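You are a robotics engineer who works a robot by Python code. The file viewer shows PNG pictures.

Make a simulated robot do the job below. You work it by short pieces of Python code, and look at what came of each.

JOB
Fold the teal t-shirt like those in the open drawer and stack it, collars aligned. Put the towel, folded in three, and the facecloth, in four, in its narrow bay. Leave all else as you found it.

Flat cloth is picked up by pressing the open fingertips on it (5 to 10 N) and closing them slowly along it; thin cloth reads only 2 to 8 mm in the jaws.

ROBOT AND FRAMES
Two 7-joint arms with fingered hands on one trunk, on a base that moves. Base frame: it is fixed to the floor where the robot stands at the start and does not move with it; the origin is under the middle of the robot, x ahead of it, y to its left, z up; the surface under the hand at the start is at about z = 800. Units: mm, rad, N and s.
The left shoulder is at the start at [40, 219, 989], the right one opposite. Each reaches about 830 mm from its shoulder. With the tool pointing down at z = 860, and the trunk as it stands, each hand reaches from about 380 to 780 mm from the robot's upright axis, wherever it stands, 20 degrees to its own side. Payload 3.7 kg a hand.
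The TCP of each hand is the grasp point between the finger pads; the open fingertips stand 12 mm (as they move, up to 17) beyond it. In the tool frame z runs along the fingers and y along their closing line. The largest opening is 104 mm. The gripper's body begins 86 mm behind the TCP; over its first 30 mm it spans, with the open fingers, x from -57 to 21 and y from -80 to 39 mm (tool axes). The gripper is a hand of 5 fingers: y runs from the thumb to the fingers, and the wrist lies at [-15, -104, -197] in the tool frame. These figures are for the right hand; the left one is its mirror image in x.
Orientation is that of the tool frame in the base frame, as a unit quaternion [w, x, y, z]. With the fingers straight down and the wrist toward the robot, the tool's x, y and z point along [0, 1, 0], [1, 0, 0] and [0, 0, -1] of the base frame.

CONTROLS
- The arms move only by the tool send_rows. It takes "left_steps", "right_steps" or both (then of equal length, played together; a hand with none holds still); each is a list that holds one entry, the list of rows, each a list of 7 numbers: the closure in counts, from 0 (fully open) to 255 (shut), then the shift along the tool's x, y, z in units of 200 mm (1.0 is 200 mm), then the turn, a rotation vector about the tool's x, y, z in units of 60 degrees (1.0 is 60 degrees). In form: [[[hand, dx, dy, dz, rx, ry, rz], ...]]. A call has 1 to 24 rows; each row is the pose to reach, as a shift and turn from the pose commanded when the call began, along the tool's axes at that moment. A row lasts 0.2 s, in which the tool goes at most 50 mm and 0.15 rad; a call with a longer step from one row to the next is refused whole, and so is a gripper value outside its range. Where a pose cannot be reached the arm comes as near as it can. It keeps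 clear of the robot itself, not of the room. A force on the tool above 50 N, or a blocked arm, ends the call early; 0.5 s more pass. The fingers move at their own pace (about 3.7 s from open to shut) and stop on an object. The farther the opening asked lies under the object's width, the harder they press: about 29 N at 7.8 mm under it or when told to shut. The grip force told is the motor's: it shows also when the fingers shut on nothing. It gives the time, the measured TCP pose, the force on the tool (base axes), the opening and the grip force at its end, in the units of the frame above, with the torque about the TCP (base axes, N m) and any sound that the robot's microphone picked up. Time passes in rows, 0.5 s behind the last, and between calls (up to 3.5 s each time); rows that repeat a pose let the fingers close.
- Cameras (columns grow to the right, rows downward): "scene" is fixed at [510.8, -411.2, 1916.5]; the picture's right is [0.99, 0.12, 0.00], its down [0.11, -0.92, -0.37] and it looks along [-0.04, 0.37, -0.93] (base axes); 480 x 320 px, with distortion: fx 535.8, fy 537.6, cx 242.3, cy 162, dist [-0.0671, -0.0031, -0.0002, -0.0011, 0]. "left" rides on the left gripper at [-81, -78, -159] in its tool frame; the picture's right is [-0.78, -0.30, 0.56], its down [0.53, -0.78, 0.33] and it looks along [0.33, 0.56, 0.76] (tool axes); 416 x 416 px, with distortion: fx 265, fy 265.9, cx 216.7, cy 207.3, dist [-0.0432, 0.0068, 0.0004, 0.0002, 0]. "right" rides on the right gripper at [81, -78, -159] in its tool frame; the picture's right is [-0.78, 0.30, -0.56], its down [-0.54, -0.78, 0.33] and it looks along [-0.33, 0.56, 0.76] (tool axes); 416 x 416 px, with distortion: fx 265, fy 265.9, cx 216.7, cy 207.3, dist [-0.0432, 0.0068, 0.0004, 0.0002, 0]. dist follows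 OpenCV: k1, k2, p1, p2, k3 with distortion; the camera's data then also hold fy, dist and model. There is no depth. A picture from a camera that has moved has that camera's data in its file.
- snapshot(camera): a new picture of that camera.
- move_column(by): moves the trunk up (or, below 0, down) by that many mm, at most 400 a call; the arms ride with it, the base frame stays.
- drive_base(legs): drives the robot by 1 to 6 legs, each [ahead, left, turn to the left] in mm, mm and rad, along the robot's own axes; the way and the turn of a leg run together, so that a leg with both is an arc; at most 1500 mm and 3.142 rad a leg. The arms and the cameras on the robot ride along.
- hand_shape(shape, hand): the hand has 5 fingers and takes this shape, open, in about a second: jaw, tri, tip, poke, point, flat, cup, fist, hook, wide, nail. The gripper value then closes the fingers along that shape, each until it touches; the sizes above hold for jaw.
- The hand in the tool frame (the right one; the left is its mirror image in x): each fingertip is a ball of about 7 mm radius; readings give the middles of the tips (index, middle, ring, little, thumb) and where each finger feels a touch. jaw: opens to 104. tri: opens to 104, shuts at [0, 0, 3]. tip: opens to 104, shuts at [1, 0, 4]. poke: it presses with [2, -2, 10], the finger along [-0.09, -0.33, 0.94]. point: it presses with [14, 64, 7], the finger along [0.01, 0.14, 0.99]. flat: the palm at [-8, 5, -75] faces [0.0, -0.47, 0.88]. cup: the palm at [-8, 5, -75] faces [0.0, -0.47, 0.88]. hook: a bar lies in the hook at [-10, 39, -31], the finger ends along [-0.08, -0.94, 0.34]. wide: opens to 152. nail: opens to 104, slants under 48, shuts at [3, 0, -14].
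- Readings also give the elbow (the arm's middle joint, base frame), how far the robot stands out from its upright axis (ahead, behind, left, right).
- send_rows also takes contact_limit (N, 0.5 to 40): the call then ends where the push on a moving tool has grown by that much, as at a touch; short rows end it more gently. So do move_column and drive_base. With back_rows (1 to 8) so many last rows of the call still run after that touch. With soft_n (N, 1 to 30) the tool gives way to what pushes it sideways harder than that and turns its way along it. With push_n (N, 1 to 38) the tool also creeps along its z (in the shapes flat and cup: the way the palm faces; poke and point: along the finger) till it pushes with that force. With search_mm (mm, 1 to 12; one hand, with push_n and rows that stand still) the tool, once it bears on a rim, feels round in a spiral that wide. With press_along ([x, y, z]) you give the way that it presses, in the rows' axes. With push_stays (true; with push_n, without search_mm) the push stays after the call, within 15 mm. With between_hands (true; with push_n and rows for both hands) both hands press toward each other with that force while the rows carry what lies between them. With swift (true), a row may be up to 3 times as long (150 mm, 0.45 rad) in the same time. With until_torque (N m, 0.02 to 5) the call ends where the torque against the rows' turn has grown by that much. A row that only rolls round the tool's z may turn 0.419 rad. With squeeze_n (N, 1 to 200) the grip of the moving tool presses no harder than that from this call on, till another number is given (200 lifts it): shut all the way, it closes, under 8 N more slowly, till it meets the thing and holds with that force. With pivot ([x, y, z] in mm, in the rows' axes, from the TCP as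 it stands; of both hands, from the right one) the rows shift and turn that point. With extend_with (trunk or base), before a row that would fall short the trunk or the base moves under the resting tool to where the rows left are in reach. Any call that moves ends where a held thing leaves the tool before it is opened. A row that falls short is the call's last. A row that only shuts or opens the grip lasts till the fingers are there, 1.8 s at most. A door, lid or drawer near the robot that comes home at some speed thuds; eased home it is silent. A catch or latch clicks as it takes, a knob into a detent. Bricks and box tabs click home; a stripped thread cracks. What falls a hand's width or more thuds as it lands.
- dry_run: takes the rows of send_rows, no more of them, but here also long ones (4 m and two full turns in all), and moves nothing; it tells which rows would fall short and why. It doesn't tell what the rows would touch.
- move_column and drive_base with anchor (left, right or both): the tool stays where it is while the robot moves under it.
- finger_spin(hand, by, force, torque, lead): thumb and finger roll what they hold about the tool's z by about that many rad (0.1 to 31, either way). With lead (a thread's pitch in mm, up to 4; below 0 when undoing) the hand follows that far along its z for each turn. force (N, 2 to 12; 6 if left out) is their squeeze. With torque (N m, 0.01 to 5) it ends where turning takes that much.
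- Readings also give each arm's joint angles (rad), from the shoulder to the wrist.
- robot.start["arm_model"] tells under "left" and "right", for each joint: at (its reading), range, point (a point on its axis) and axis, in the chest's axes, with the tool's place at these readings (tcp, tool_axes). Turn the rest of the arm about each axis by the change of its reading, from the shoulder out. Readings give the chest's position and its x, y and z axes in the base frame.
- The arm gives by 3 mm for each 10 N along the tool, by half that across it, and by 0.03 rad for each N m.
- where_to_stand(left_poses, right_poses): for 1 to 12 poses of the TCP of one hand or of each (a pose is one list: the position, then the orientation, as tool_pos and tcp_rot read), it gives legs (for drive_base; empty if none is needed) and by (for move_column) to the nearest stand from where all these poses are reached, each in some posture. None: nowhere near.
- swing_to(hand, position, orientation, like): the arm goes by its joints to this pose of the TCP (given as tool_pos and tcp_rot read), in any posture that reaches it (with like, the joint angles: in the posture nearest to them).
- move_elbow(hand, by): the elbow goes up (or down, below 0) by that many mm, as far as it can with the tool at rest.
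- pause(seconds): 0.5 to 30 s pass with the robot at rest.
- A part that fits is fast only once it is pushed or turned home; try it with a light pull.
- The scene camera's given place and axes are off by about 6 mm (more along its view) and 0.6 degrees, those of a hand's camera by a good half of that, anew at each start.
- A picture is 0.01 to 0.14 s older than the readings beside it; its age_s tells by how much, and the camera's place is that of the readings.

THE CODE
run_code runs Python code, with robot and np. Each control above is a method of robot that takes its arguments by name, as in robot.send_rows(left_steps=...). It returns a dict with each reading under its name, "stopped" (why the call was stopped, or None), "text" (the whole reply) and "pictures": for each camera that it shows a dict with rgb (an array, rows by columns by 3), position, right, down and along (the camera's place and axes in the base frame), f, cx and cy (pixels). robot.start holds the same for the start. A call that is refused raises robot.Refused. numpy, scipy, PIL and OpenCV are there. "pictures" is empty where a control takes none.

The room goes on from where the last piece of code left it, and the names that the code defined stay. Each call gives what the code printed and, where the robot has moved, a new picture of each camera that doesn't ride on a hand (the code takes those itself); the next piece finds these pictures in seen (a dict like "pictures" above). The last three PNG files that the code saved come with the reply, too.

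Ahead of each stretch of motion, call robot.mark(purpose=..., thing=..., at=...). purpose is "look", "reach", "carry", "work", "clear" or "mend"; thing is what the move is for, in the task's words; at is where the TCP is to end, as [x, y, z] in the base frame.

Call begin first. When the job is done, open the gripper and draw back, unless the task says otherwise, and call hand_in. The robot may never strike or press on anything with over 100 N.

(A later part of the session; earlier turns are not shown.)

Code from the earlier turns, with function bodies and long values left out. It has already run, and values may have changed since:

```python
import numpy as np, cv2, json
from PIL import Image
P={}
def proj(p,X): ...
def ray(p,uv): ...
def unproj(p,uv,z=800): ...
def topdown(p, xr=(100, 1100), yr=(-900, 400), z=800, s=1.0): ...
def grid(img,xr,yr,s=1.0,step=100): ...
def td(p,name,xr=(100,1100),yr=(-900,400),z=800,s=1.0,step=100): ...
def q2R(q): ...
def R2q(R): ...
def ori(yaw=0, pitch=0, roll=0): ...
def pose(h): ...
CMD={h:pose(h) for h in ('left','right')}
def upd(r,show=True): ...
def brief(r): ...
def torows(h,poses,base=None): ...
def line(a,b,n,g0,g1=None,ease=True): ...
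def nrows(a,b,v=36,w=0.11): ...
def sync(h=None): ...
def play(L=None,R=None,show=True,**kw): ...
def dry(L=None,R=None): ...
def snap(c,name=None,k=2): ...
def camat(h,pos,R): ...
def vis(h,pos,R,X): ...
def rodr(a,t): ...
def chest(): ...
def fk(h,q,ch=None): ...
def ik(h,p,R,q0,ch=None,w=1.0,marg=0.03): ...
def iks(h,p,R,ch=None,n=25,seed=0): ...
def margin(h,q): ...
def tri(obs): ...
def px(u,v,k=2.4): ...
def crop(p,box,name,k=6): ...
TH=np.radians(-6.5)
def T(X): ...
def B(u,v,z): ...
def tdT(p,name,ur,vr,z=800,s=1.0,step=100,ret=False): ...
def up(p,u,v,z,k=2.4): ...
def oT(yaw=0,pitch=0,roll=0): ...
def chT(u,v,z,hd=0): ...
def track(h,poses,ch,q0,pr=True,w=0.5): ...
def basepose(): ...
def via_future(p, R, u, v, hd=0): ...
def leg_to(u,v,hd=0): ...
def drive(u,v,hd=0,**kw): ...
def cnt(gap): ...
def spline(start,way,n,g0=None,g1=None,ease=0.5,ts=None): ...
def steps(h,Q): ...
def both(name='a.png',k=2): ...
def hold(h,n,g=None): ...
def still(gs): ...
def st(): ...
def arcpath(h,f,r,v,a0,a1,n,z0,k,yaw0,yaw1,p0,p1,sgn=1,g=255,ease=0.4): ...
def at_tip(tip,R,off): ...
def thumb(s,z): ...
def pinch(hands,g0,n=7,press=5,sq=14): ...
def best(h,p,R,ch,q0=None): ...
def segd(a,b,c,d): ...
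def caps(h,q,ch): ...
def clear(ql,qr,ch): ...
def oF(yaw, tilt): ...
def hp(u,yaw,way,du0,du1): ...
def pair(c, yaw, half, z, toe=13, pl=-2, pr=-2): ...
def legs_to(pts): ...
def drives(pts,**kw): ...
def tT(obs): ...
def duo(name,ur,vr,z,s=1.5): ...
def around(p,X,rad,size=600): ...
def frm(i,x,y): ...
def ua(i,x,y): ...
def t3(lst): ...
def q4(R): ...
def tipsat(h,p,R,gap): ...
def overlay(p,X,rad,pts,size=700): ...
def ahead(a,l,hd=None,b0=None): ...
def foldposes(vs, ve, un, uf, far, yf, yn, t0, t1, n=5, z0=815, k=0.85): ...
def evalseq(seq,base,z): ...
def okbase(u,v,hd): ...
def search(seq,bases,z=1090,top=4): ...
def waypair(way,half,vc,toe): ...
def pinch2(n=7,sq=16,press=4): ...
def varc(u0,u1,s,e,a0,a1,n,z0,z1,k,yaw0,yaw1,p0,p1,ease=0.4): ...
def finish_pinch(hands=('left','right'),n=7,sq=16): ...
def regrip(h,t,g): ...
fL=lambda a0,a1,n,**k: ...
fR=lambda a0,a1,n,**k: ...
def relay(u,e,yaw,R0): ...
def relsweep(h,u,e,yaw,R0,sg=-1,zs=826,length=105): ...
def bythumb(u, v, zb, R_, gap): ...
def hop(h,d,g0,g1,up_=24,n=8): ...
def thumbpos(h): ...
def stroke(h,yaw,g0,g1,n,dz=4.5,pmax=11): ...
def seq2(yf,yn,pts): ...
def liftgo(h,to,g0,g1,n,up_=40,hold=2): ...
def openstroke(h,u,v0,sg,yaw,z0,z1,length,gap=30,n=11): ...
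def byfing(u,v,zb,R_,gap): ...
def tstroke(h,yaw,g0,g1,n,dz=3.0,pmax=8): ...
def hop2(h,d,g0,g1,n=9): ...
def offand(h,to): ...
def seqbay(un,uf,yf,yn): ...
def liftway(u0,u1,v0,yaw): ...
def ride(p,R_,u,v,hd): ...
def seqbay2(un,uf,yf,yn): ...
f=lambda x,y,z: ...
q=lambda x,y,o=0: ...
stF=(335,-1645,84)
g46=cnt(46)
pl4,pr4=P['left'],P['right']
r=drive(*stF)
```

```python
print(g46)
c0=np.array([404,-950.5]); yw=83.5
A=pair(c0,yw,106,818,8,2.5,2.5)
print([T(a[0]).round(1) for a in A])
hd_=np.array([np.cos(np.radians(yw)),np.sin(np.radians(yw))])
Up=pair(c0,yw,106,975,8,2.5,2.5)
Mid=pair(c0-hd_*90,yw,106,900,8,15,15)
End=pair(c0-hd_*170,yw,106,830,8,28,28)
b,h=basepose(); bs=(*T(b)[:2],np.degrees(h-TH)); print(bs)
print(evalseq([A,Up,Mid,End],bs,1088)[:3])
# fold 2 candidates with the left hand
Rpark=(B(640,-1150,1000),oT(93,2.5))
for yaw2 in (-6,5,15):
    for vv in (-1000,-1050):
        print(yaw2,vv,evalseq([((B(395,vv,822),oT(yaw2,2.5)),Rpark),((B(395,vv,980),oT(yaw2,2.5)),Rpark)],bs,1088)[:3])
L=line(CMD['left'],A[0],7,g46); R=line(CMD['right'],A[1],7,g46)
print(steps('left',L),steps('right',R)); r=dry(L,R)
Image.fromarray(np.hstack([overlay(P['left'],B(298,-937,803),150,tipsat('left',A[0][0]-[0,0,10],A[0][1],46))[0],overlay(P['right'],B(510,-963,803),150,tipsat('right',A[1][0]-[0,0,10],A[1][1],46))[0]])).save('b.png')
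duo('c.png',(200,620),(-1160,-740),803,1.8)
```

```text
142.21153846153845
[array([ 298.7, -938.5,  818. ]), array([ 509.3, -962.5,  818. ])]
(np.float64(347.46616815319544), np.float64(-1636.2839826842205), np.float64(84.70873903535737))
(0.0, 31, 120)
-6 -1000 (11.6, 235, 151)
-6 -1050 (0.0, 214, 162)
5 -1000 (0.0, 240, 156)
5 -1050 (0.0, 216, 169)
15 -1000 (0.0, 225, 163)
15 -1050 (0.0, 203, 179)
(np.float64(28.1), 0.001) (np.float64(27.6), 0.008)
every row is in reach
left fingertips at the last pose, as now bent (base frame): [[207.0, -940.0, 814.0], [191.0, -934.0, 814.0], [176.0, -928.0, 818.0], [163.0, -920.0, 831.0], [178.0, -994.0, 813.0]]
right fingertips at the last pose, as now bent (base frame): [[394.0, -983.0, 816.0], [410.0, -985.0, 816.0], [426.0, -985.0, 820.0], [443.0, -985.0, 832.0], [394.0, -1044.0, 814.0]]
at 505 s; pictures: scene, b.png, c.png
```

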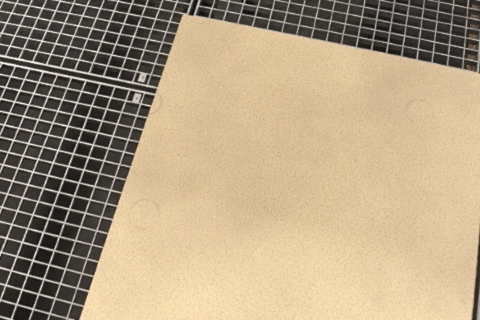

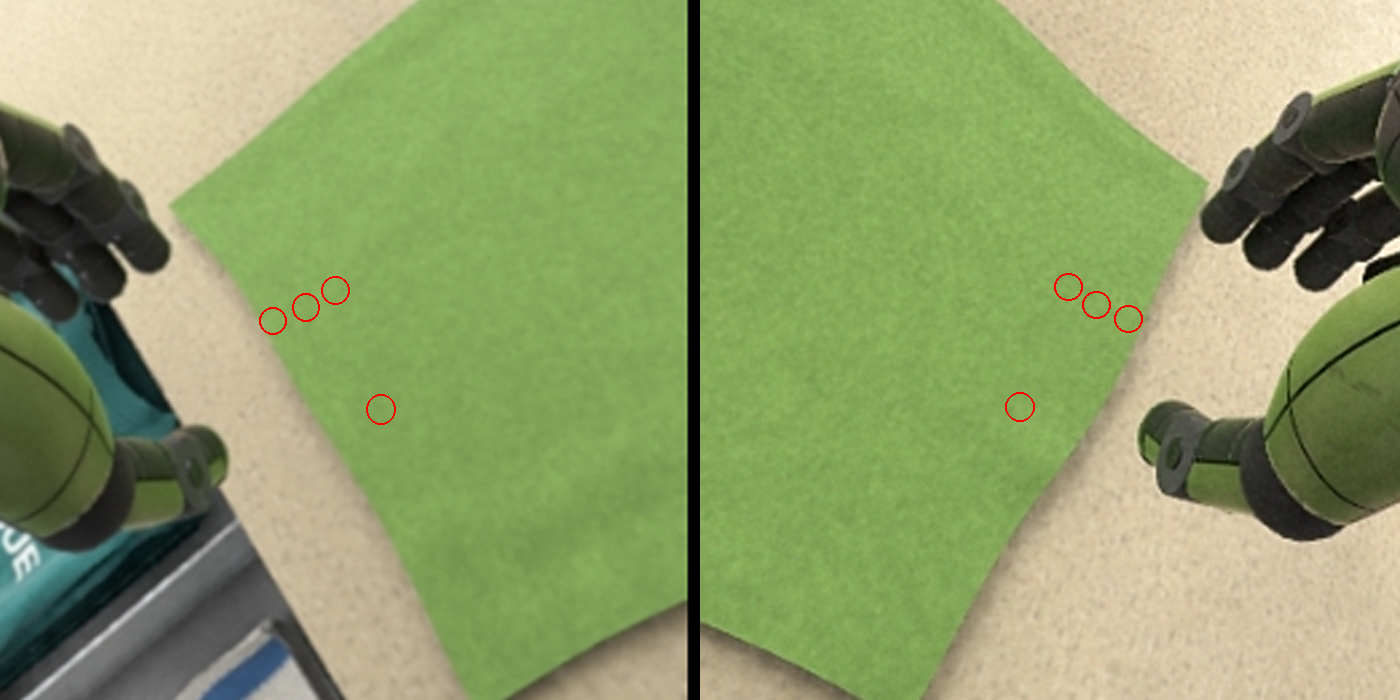

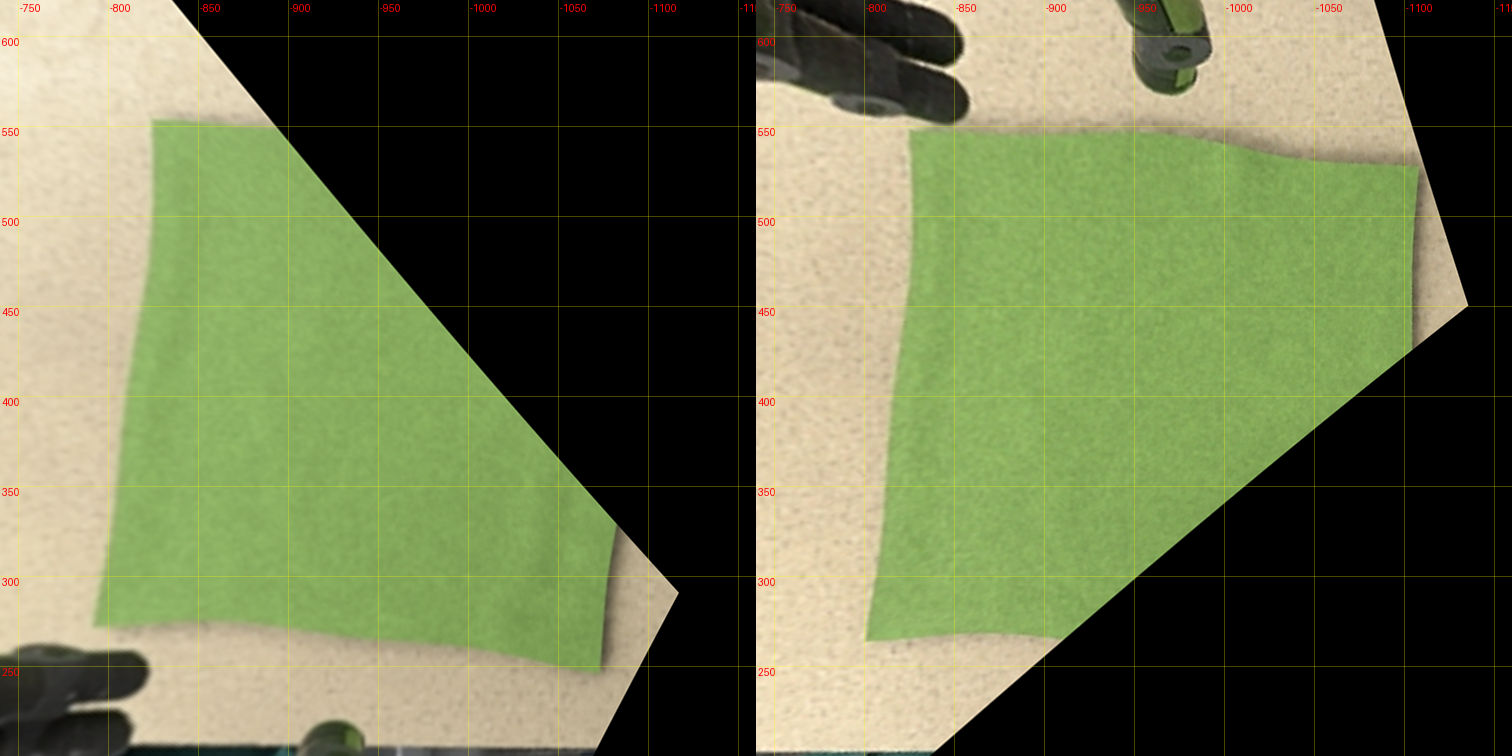

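```python
c0=np.array([404,-951.3]); yw=82.6
A=pair(c0,yw,106,818,8,2.5,2.5)
print([T(a[0]).round(1) for a in A])
robot.mark(purpose='reach',thing='facecloth, at its middle line',at=[float(x) for x in (A[0][0]+A[1][0])/2])
L=line(CMD['left'],A[0],7,g46); R=line(CMD['right'],A[1],7,g46)
r=play(L,R)
st()
both('b.png')
r=pinch(('left','right'),g46,n=8,press=5,sq=16)
both()
```

```text
[array([ 298.9, -937.6,  818. ]), array([ 509.1, -965. ,  818. ])]
t 508.2 stopped: None base [160.0, -1665.0, 1.365] chest [157.6, -1663.2, 1088.3]
  left [190.5, -964.9, 817.4] z [ 0.02  0.04 -1.  ] y [0.37 0.93 0.04] F [0.1, 0.4, 0.6] gap 46.4 gf 0.2 elb [-72.7, -1274.9, 1013.8]
  right [397.0, -1016.2, 818.1] z [ 0.01  0.04 -1.  ] y [0.1  0.99 0.04] F [0.5, 0.9, 0.7] gap 46.6 gf 0.0 elb [521.9, -1399.1, 1008.9]
   ["left joints allow a turn about the tool's z of: [0.698, -1.047]", "right joints allow a turn about the tool's z of: [1.047, -0.873]"]
left T [ 298.51 -937.13  817.4 ] F [0.1, 0.4, 0.6] gap 46.4 gf 0.2
right T [ 509.49 -964.73  818.1 ] F [0.5, 0.9, 0.7] gap 46.6 gf 0.0
stopped None
left T [ 299.33 -935.53  812.  ] F [1.0, 0.4, 8.1] gap 12.4 gf 16.0
right T [ 507.45 -963.65  813.3 ] F [0.1, 1.5, 8.9] gap 13.5 gf 16.1
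[[-5.9, 12.9, 3.4], [11.5, 12.8, 3.0], [26.6, 9.2, 1.0], [42.2, 10.7, -12.6], [-2.3, -3.8, 0.0]]
[[5.7, 12.7, 3.2], [-11.5, 14.0, 3.1], [-27.0, 9.8, -0.3], [-42.3, 11.6, -12.5], [0.6, -5.0, -0.4]]
at 514 s; pictures: scene, b.png, a.png
```

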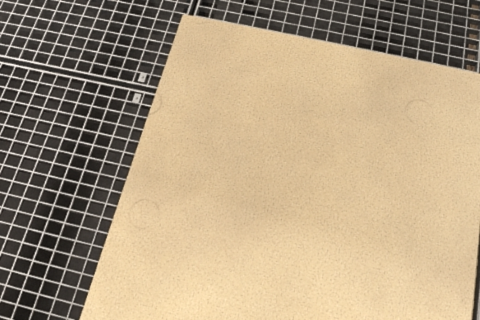

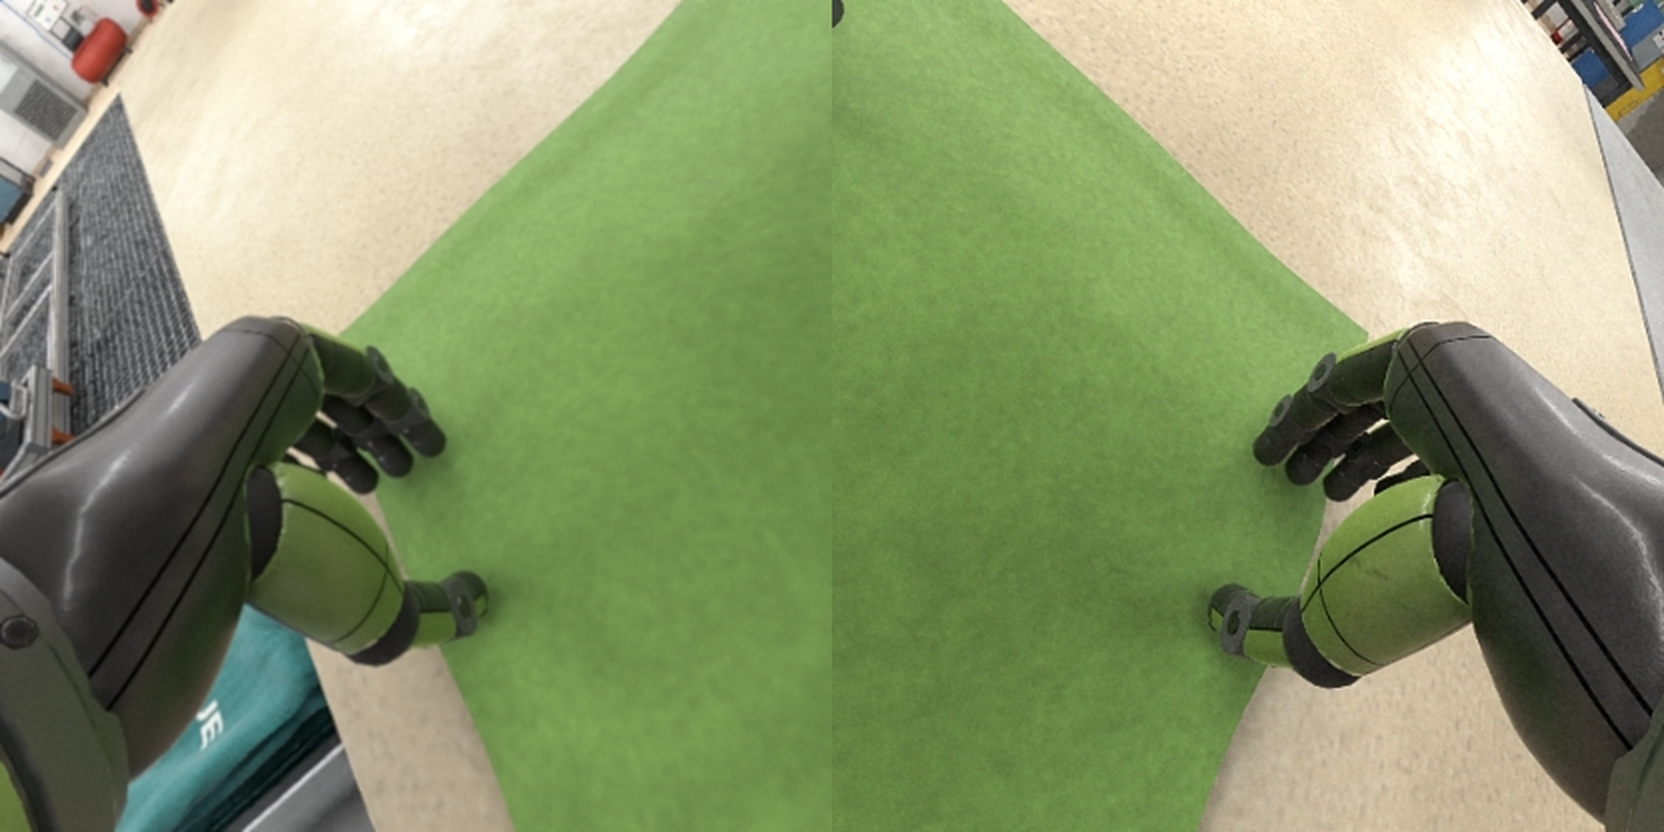

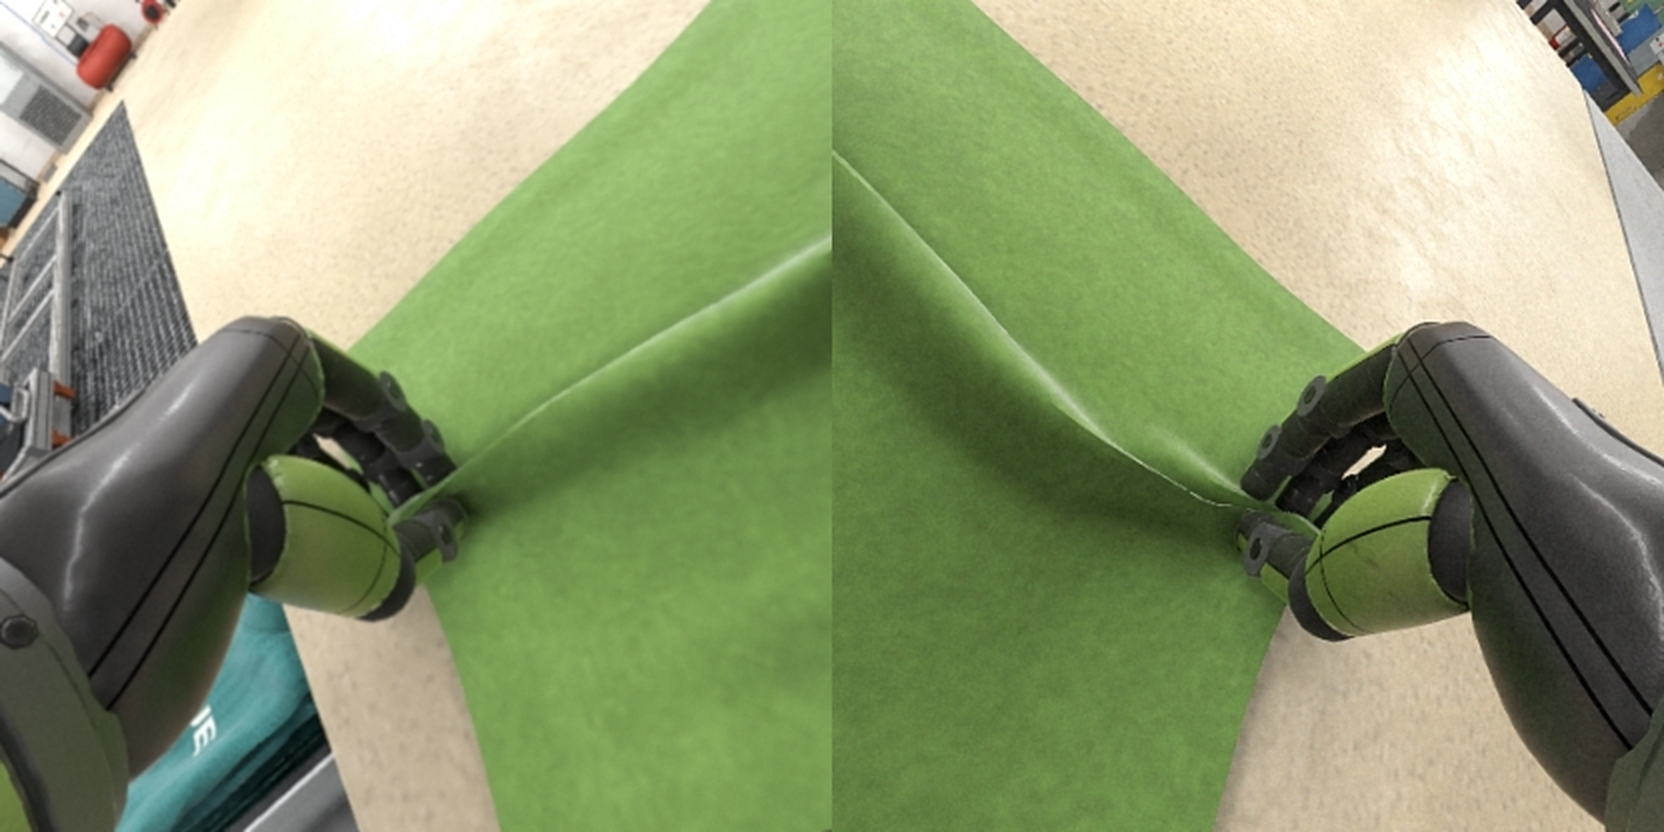

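```python
Up=pair(c0+[0,1],yw,106,962,8,2.5,2.5)
robot.mark(purpose='work',thing='facecloth, first fold (in half)',at=[float(x) for x in (Up[0][0]+Up[1][0])/2])
L=line(CMD['left'],Up[0],9,255); R=line(CMD['right'],Up[1],9,255)
r=play(L,R); st(); both()
```

```text
t 516.4 stopped: None base [160.0, -1665.0, 1.365] chest [157.6, -1663.2, 1087.4]
  left [191.5, -964.9, 959.8] z [ 0.01  0.04 -1.  ] y [0.38 0.93 0.04] F [0.3, 0.3, 0.4] gap 7.5 gf 16.4 elb [-67.0, -1266.1, 1083.0]
  right [397.7, -1015.1, 961.0] z [ 0.01  0.03 -1.  ] y [0.1  0.99 0.03] F [-0.4, 1.2, 0.2] gap 9.8 gf 16.4 elb [520.0, -1387.1, 1078.9]
   ["left joints allow a turn about the tool's z of: [0.873, -1.047]", "right joints allow a turn about the tool's z of: [1.047, -0.873]"]
left T [ 299.5  -937.02  959.8 ] F [0.3, 0.3, 0.4] gap 7.5 gf 16.4
right T [ 510.06 -963.55  961.  ] F [-0.4, 1.2, 0.2] gap 9.8 gf 16.4
at 517 s; pictures: scene, a.png
```

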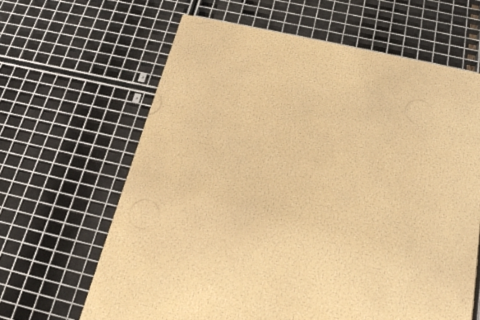

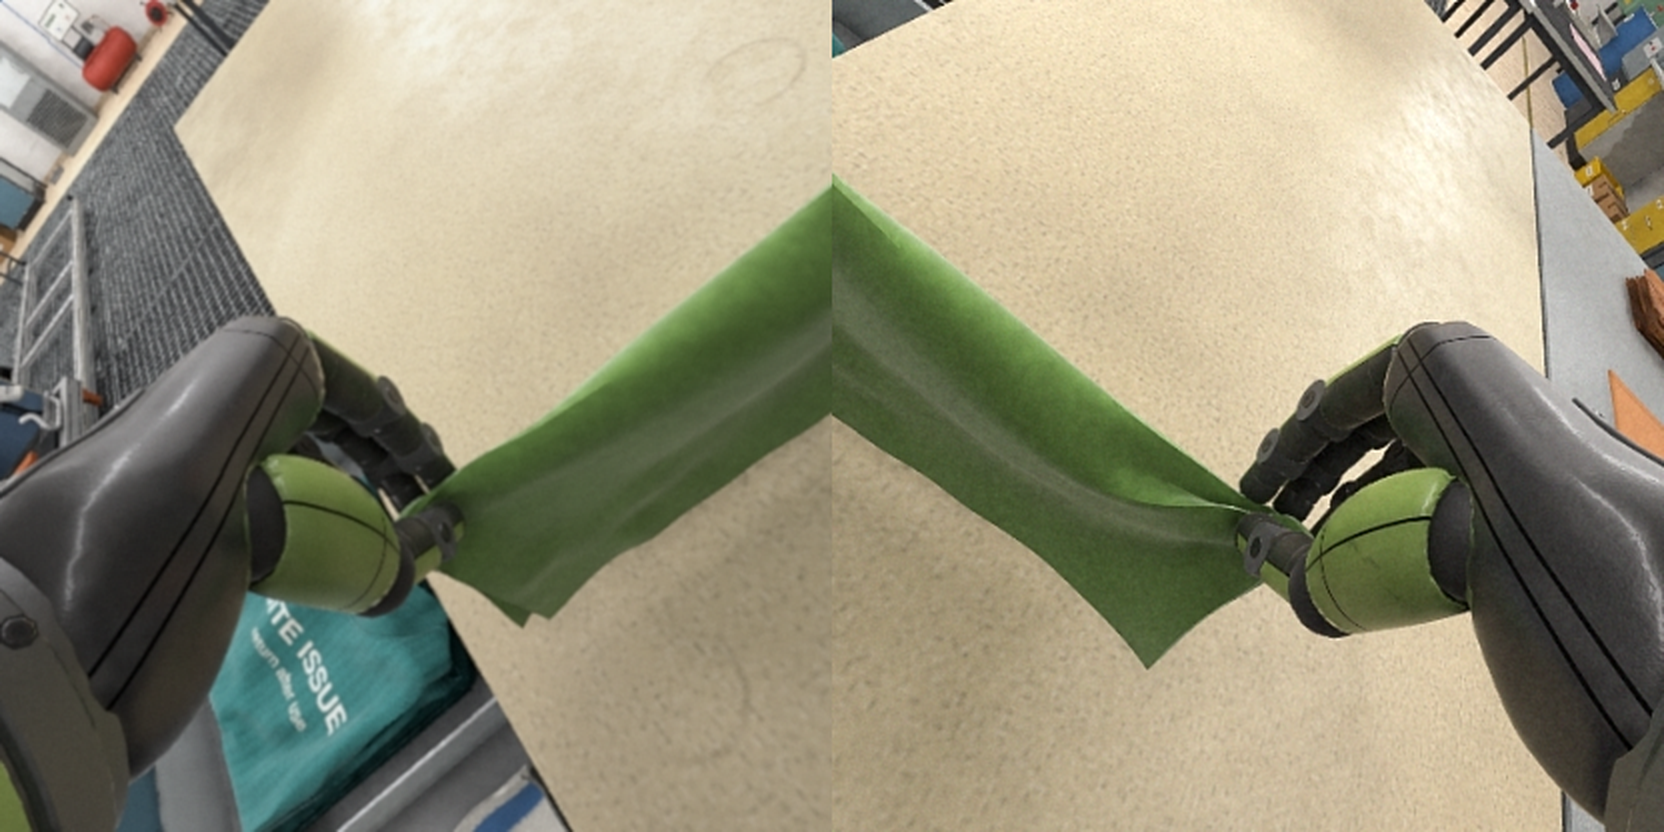

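```python
for nm,h,(x,y) in (('L near','left',(550,618)),('L far','left',(525,627)),('R near','right',(1147-832,668)),('L mid','left',(830,415)),('R mid','right',(2,415))):
    print(nm,[T(unproj(P[h],q(x,y),z))[0].round(0).tolist() for z in (850,835,820,805)])
```

```text
L near [[277.0, -955.0, 850.0], [272.0, -950.0, 835.0], [268.0, -945.0, 820.0], [263.0, -940.0, 805.0]]
L far [[263.0, -949.0, 850.0], [258.0, -944.0, 835.0], [253.0, -939.0, 820.0], [247.0, -934.0, 805.0]]
R near [[537.0, -1008.0, 850.0], [543.0, -1005.0, 835.0], [549.0, -1003.0, 820.0], [555.0, -1001.0, 805.0]]
L mid [[434.0, -973.0, 850.0], [438.0, -970.0, 835.0], [442.0, -966.0, 820.0], [447.0, -962.0, 805.0]]
R mid [[360.0, -971.0, 850.0], [357.0, -967.0, 835.0], [353.0, -963.0, 820.0], [349.0, -958.0, 805.0]]
at 517 s; pictures: none, as the robot has not moved
```

```python
hd_=np.array([np.cos(np.radians(84)),np.sin(np.radians(84))])
way=[pair(c0-hd_*d,yw+0.7*d/175,106,z,8,p,p) for d,z,p in ((22,938,5),(78,912,12),(132,870,21),(175,831,28))]
L=spline(CMD['left'],[w[0] for w in way],16,255,ease=0.4); R=spline(CMD['right'],[w[1] for w in way],16,255,ease=0.4)
print(steps('left',L),steps('right',R), evalseq(way,bs,1088)[:3])
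r=dry(L,R)
if 'every row' in r['text']:
    robot.mark(purpose='work',thing='facecloth, first fold laid on the table',at=[float(x) for x in (way[-1][0][0]+way[-1][1][0])/2])
    r=play(L,R,contact_limit=None) if False else play(L,R)
    st(); both(); duo('c.png',(180,620),(-1200,-880),807,1.8)
```

```text
(np.float64(16.5), 0.038) (np.float64(16.4), 0.038) (0.0, 33, 116)
every row is in reach
left fingertips at the last pose, as now bent (base frame): [[163.0, -1127.0, 834.0], [148.0, -1123.0, 833.0], [130.0, -1124.0, 833.0], [115.0, -1122.0, 846.0], [154.0, -1142.0, 829.0]]
right fingertips at the last pose, as now bent (base frame): [[354.0, -1173.0, 833.0], [371.0, -1173.0, 833.0], [386.0, -1182.0, 834.0], [401.0, -1187.0, 845.0], [357.0, -1189.0, 827.0]]
t 523.4 stopped: None base [160.0, -1665.0, 1.365] chest [157.0, -1664.9, 1088.1]
  left [153.7, -1138.6, 831.5] z [ 0.17  0.43 -0.89] y [0.31 0.83 0.46] F [0.0, 0.4, 0.6] gap 6.8 gf 15.6 elb [-217.0, -1345.9, 959.8]
  right [358.1, -1185.8, 830.7] z [ 0.04  0.47 -0.88] y [0.09 0.88 0.47] F [0.8, 1.2, 0.2] gap 7.6 gf 16.2 elb [615.9, -1508.9, 953.1]
   ["left joints allow a turn about the tool's z of: [1.222, -1.571]", "right joints allow a turn about the tool's z of: [1.396, -1.222]"]
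left T [  281.61 -1113.88   831.5 ] F [0.0, 0.4, 0.6] gap 6.8 gf 15.6
right T [  490.03 -1137.64   830.7 ] F [0.8, 1.2, 0.2] gap 7.6 gf 16.2
at 523 s; pictures: scene, a.png, c.png
```

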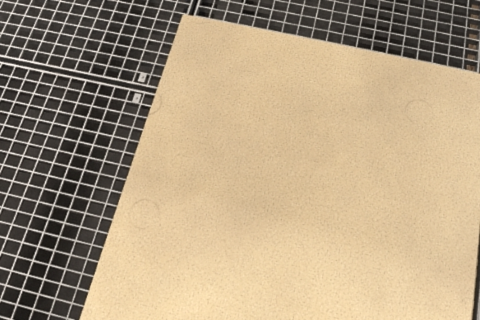

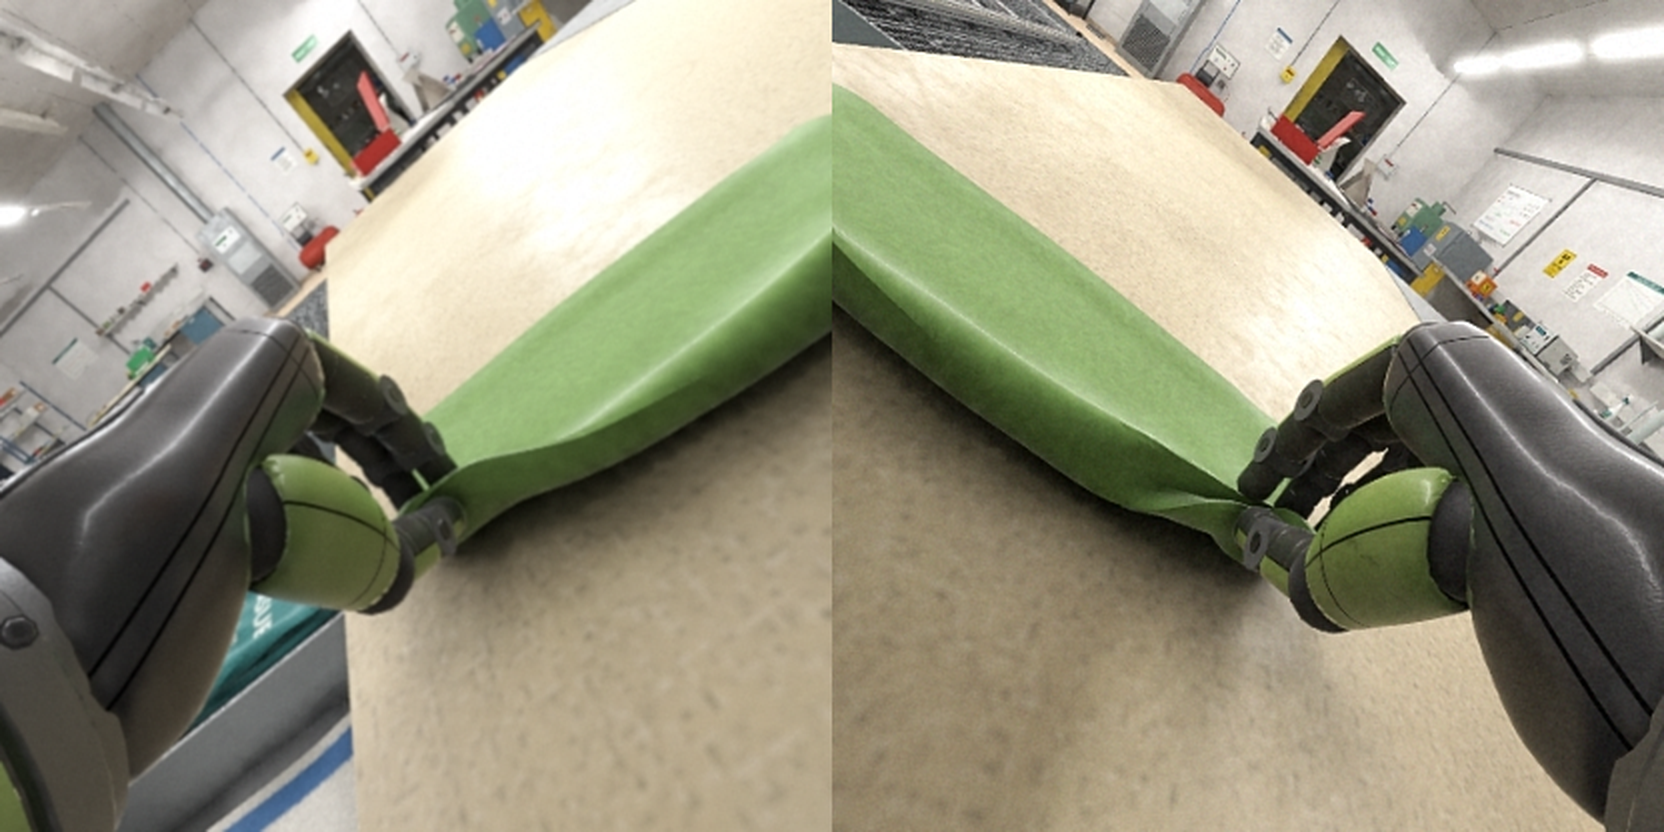

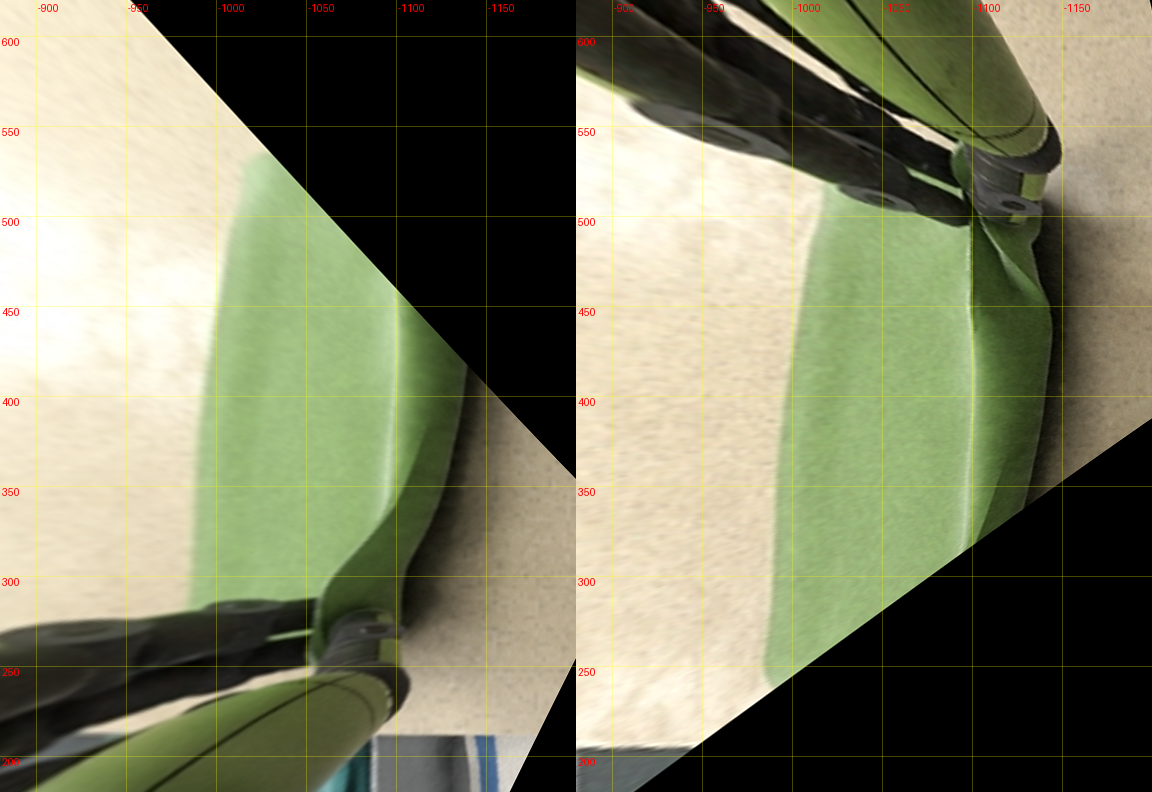

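```python
g54=cnt(54)
Rel=pair(c0-hd_*(175+28),yw+0.7,106,834,8,26,26)
L1=line(CMD['left'],Rel[0],7,255,cnt(44)); R1=line(CMD['right'],Rel[1],7,255,cnt(44))
wl=[(B(283,-1150,885),oT(66,18)),(B(330,-1110,945),oT(30,7)),(B(380,-1064,935),oT(-6.5,2.5))]
wr=[(B(495,-1175,885),oT(95,18)),(B(560,-1160,945),oT(110,7)),(B(620,-1130,960),oT(122,0))]
L2=spline(L1[-1][:2],wl,16,cnt(44),g54,ease=0.4); R2=spline(R1[-1][:2],wr,16,cnt(44),g54,ease=0.4)
L=L1+L2; R=R1+R2
print(steps('left',L),steps('right',R), evalseq([(a[:2],b[:2]) for a,b in zip(L[::3]+[L[-1]],R[::3]+[R[-1]])],bs,1088)[:3])
r=dry(L,R)
if 'every row' in r['text']:
    robot.mark(purpose='clear',thing='facecloth, folded in half',at=[float(x) for x in wl[-1][0]])
    r=play(L,R)
    st(); both(); duo('c.png',(180,620),(-1200,-920),807,1.8)
```

```text
(np.float64(17.8), 0.123) (np.float64(17.7), 0.057) (0.0, 45, 99)
every row is in reach
left fingertips at the last pose, as now bent (base frame): [[269.0, -1109.0, 931.0], [272.0, -1093.0, 932.0], [268.0, -1076.0, 935.0], [274.0, -1062.0, 948.0], [254.0, -1102.0, 934.0]]
right fingertips at the last pose, as now bent (base frame): [[477.0, -1184.0, 956.0], [494.0, -1175.0, 955.0], [510.0, -1175.0, 960.0], [523.0, -1167.0, 972.0], [488.0, -1197.0, 959.0]]
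t 529.2 stopped: None base [160.0, -1665.0, 1.365] chest [158.6, -1664.5, 1087.9]
  left [257.4, -1099.9, 935.3] z [ 0.04 -0.01 -1.  ] y [ 0.97 -0.22  0.04] F [-0.1, 0.3, 0.6] gap 53.2 gf 0.2 elb [-54.0, -1266.0, 1070.2]
  right [489.4, -1191.9, 959.0] z [-0. -0. -1.] y [-0.43  0.9   0.  ] F [0.5, 1.1, 0.1] gap 53.1 gf 0.0 elb [664.9, -1534.0, 1065.9]
   ["left joints allow a turn about the tool's z of: [0.349, -3.142]", "right joints allow a turn about the tool's z of: [3.316, -1.745]"]
left T [  380.26 -1063.69   935.3 ] F [-0.1, 0.3, 0.6] gap 53.2 gf 0.2
right T [  621.18 -1128.84   959.  ] F [0.5, 1.1, 0.1] gap 53.1 gf 0.0
at 529 s; pictures: scene, a.png, c.png
```

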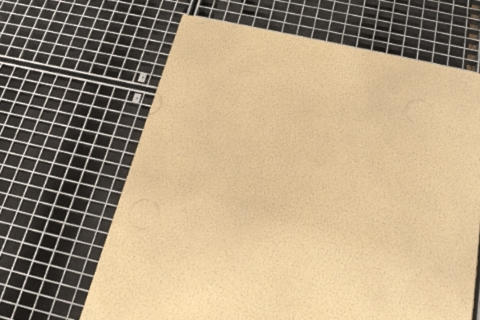

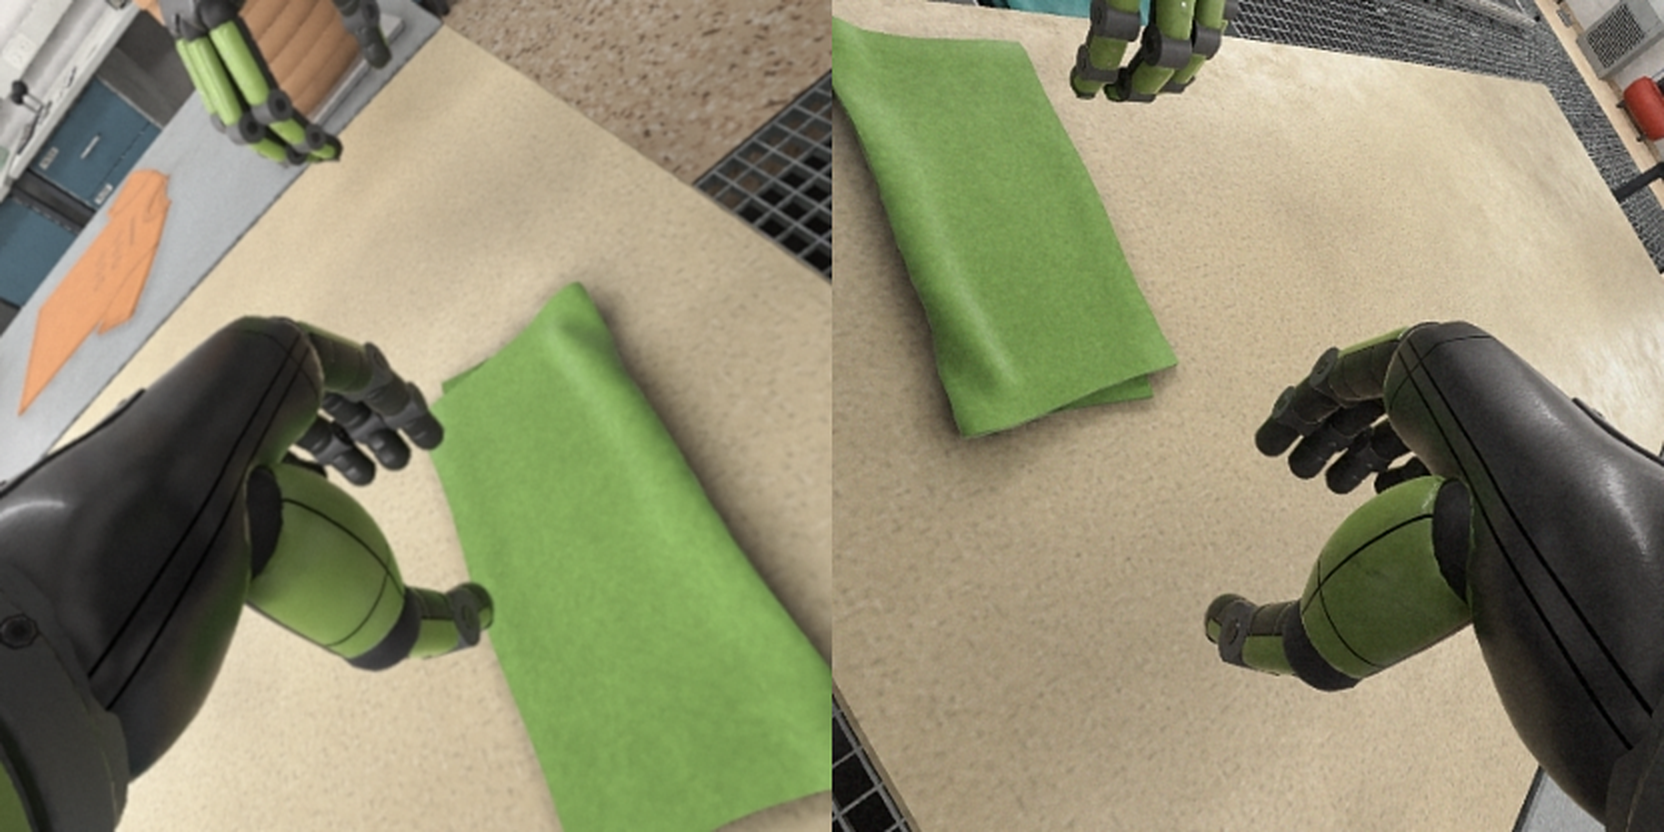

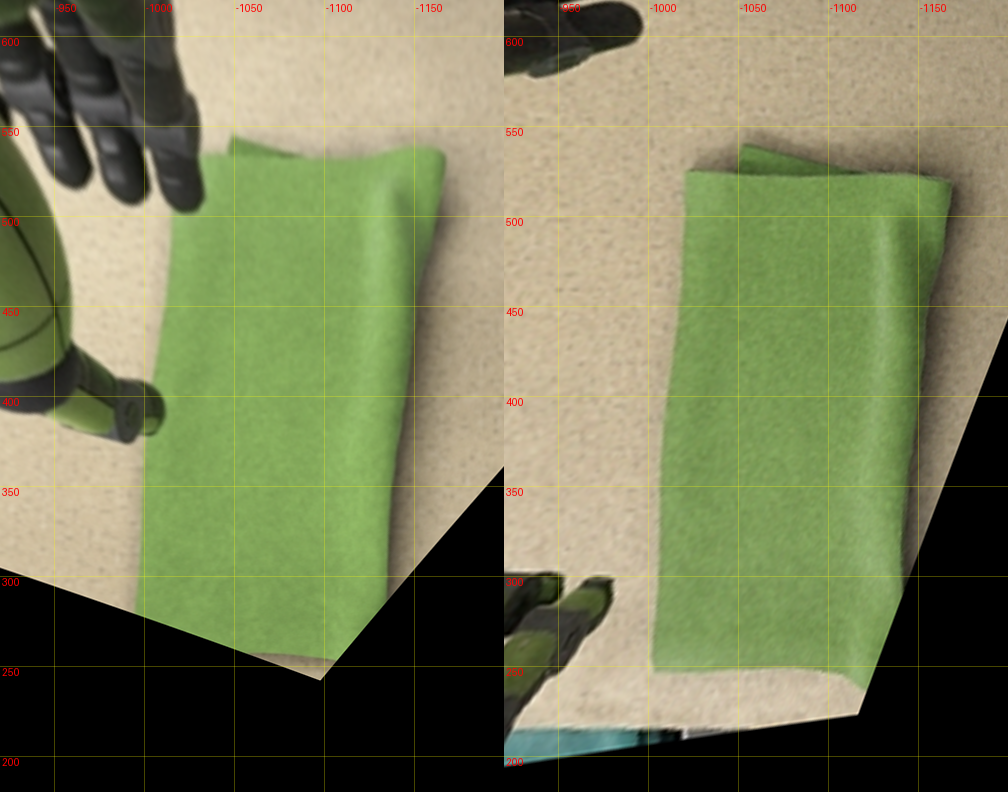

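```python
ur,vr,s=(220,570),(-1190,-970),2.6
ims=[]
for h in ('left','right'):
    im=tdT(P[h],None,ur,vr,z=808,s=s,ret=True).astype(float)
    g=cv2.GaussianBlur(im[...,1],(0,0),3.0)
    m=(im[...,1]>im[...,0]+15)
    lo,hi=np.percentile(g[m],[8,98])
    e=np.clip((g-lo)/(hi-lo),0,1)*255
    ims.append(np.array(grid(np.dstack([e]*3).astype(np.uint8),ur,vr,s,50)))
Image.fromarray(np.hstack(ims)).save('b.png')
Image.fromarray(P['right']['rgb'][0:240,0:200]).resize((1000,1200),Image.LANCZOS).save('c.png')
# triangulate corners
for nm,a,b in (('bottom corner',(442,382),(1152-832,398)),('fold right',(577,283),(965-832,436))):
    print(nm,tT([(P['left'],q(*a)),(P['right'],q(*b))]))
```

```text
bottom corner (array([  541.72, -1052.26,   808.74]), [2.3, 2.3])
fold right (array([  522.32, -1167.19,   818.5 ]), [2.7, 2.7])
at 529 s; pictures: b.png, c.png
```

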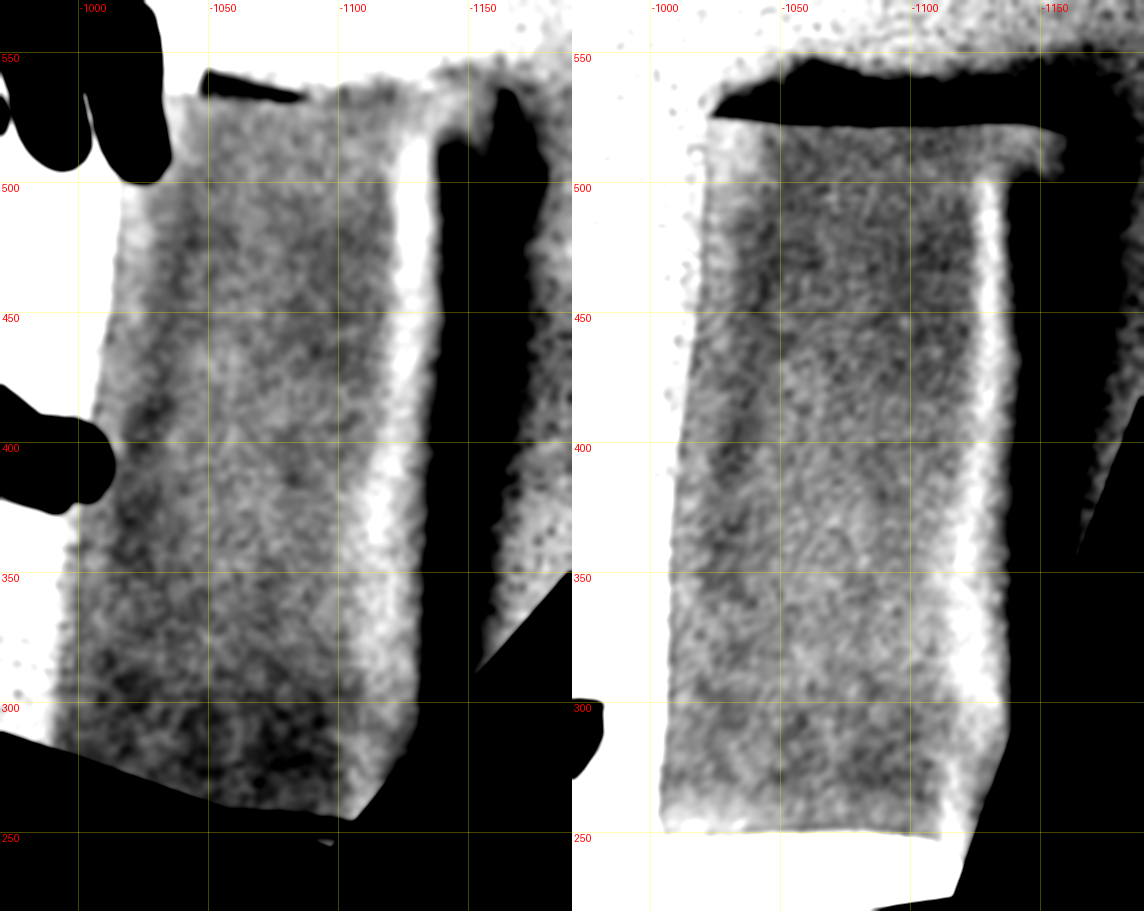

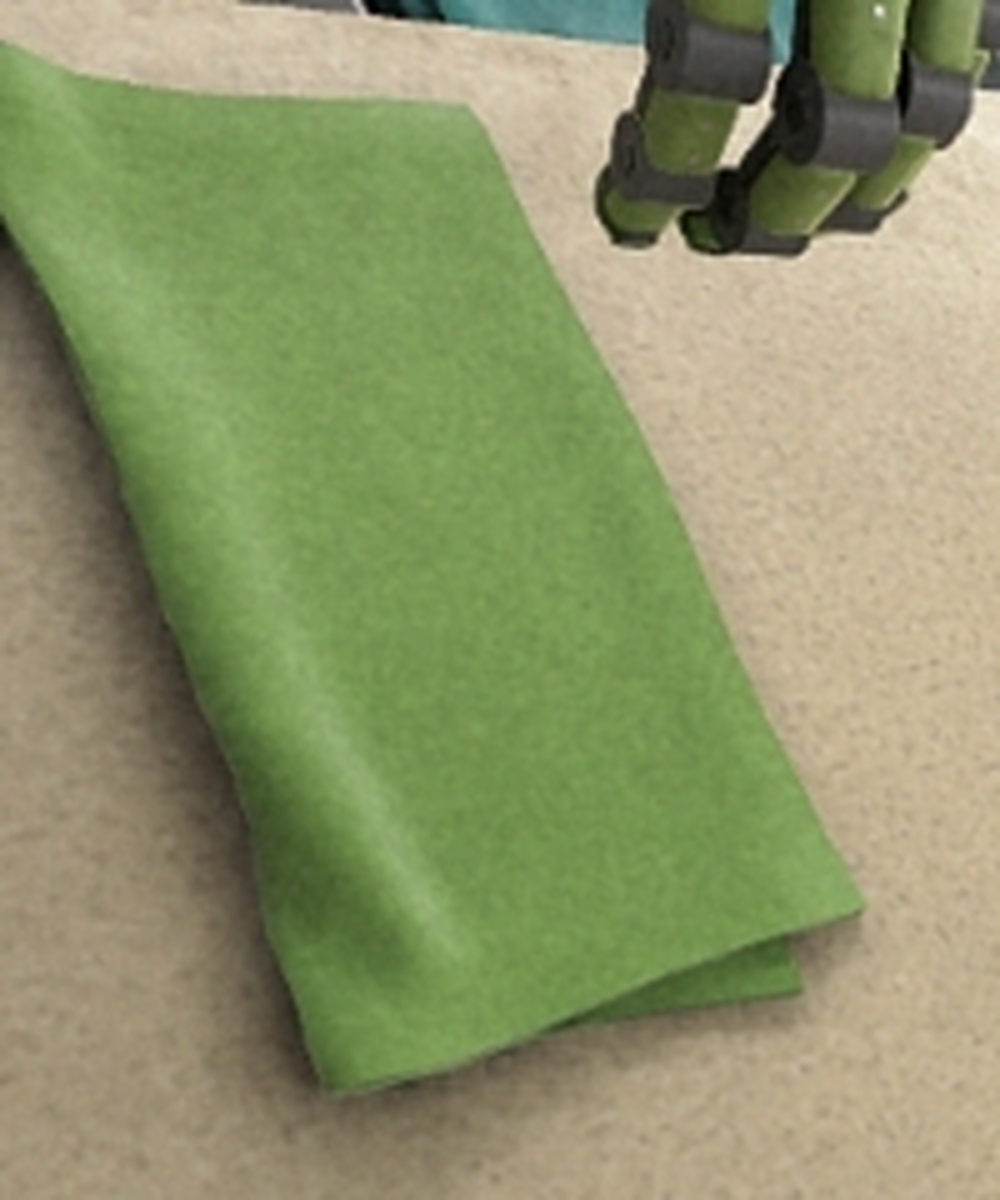

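```python
A2=(B(395,-1079,822),oT(-5.5,2.5))
robot.mark(purpose='reach',thing='facecloth, middle of the folded strip',at=[float(x) for x in A2[0]])
L=line(CMD['left'],A2,6,g54)
r=play(L,None); both('b.png')
r=pinch(('left',),g54,n=9,press=5,sq=18)
both()
```

```text
t 531.0 stopped: None base [160.0, -1665.0, 1.365] chest [158.6, -1664.6, 1087.7]
  left [270.6, -1116.9, 821.4] z [ 0.04 -0.01 -1.  ] y [ 0.98 -0.22  0.04] F [0.0, 0.2, 0.7] gap 53.2 gf 0.0 elb [-56.1, -1276.1, 1009.1]
  right [489.0, -1191.9, 959.4] z [ 0.  0. -1.] y [-0.44  0.9   0.  ] F [0.5, 0.9, 0.6] gap 53.1 gf 0.0 elb [664.9, -1534.0, 1065.9]
   ["left joints allow a turn about the tool's z of: [0.524, -3.142]"]
stopped None
left T [  397.82 -1079.1    814.9 ] F [0.5, 0.1, 9.0] gap 13.8 gf 18.0
right T [  620.68 -1128.89   959.5 ] F [0.6, 1.3, 0.6] gap 53.1 gf 0.0
[[-5.4, 14.4, 4.6], [10.2, 14.0, 2.2], [27.1, 10.2, -0.4], [42.9, 11.5, -13.6], [-1.5, -4.1, 0.8]]
at 537 s; pictures: scene, b.png, a.png
```

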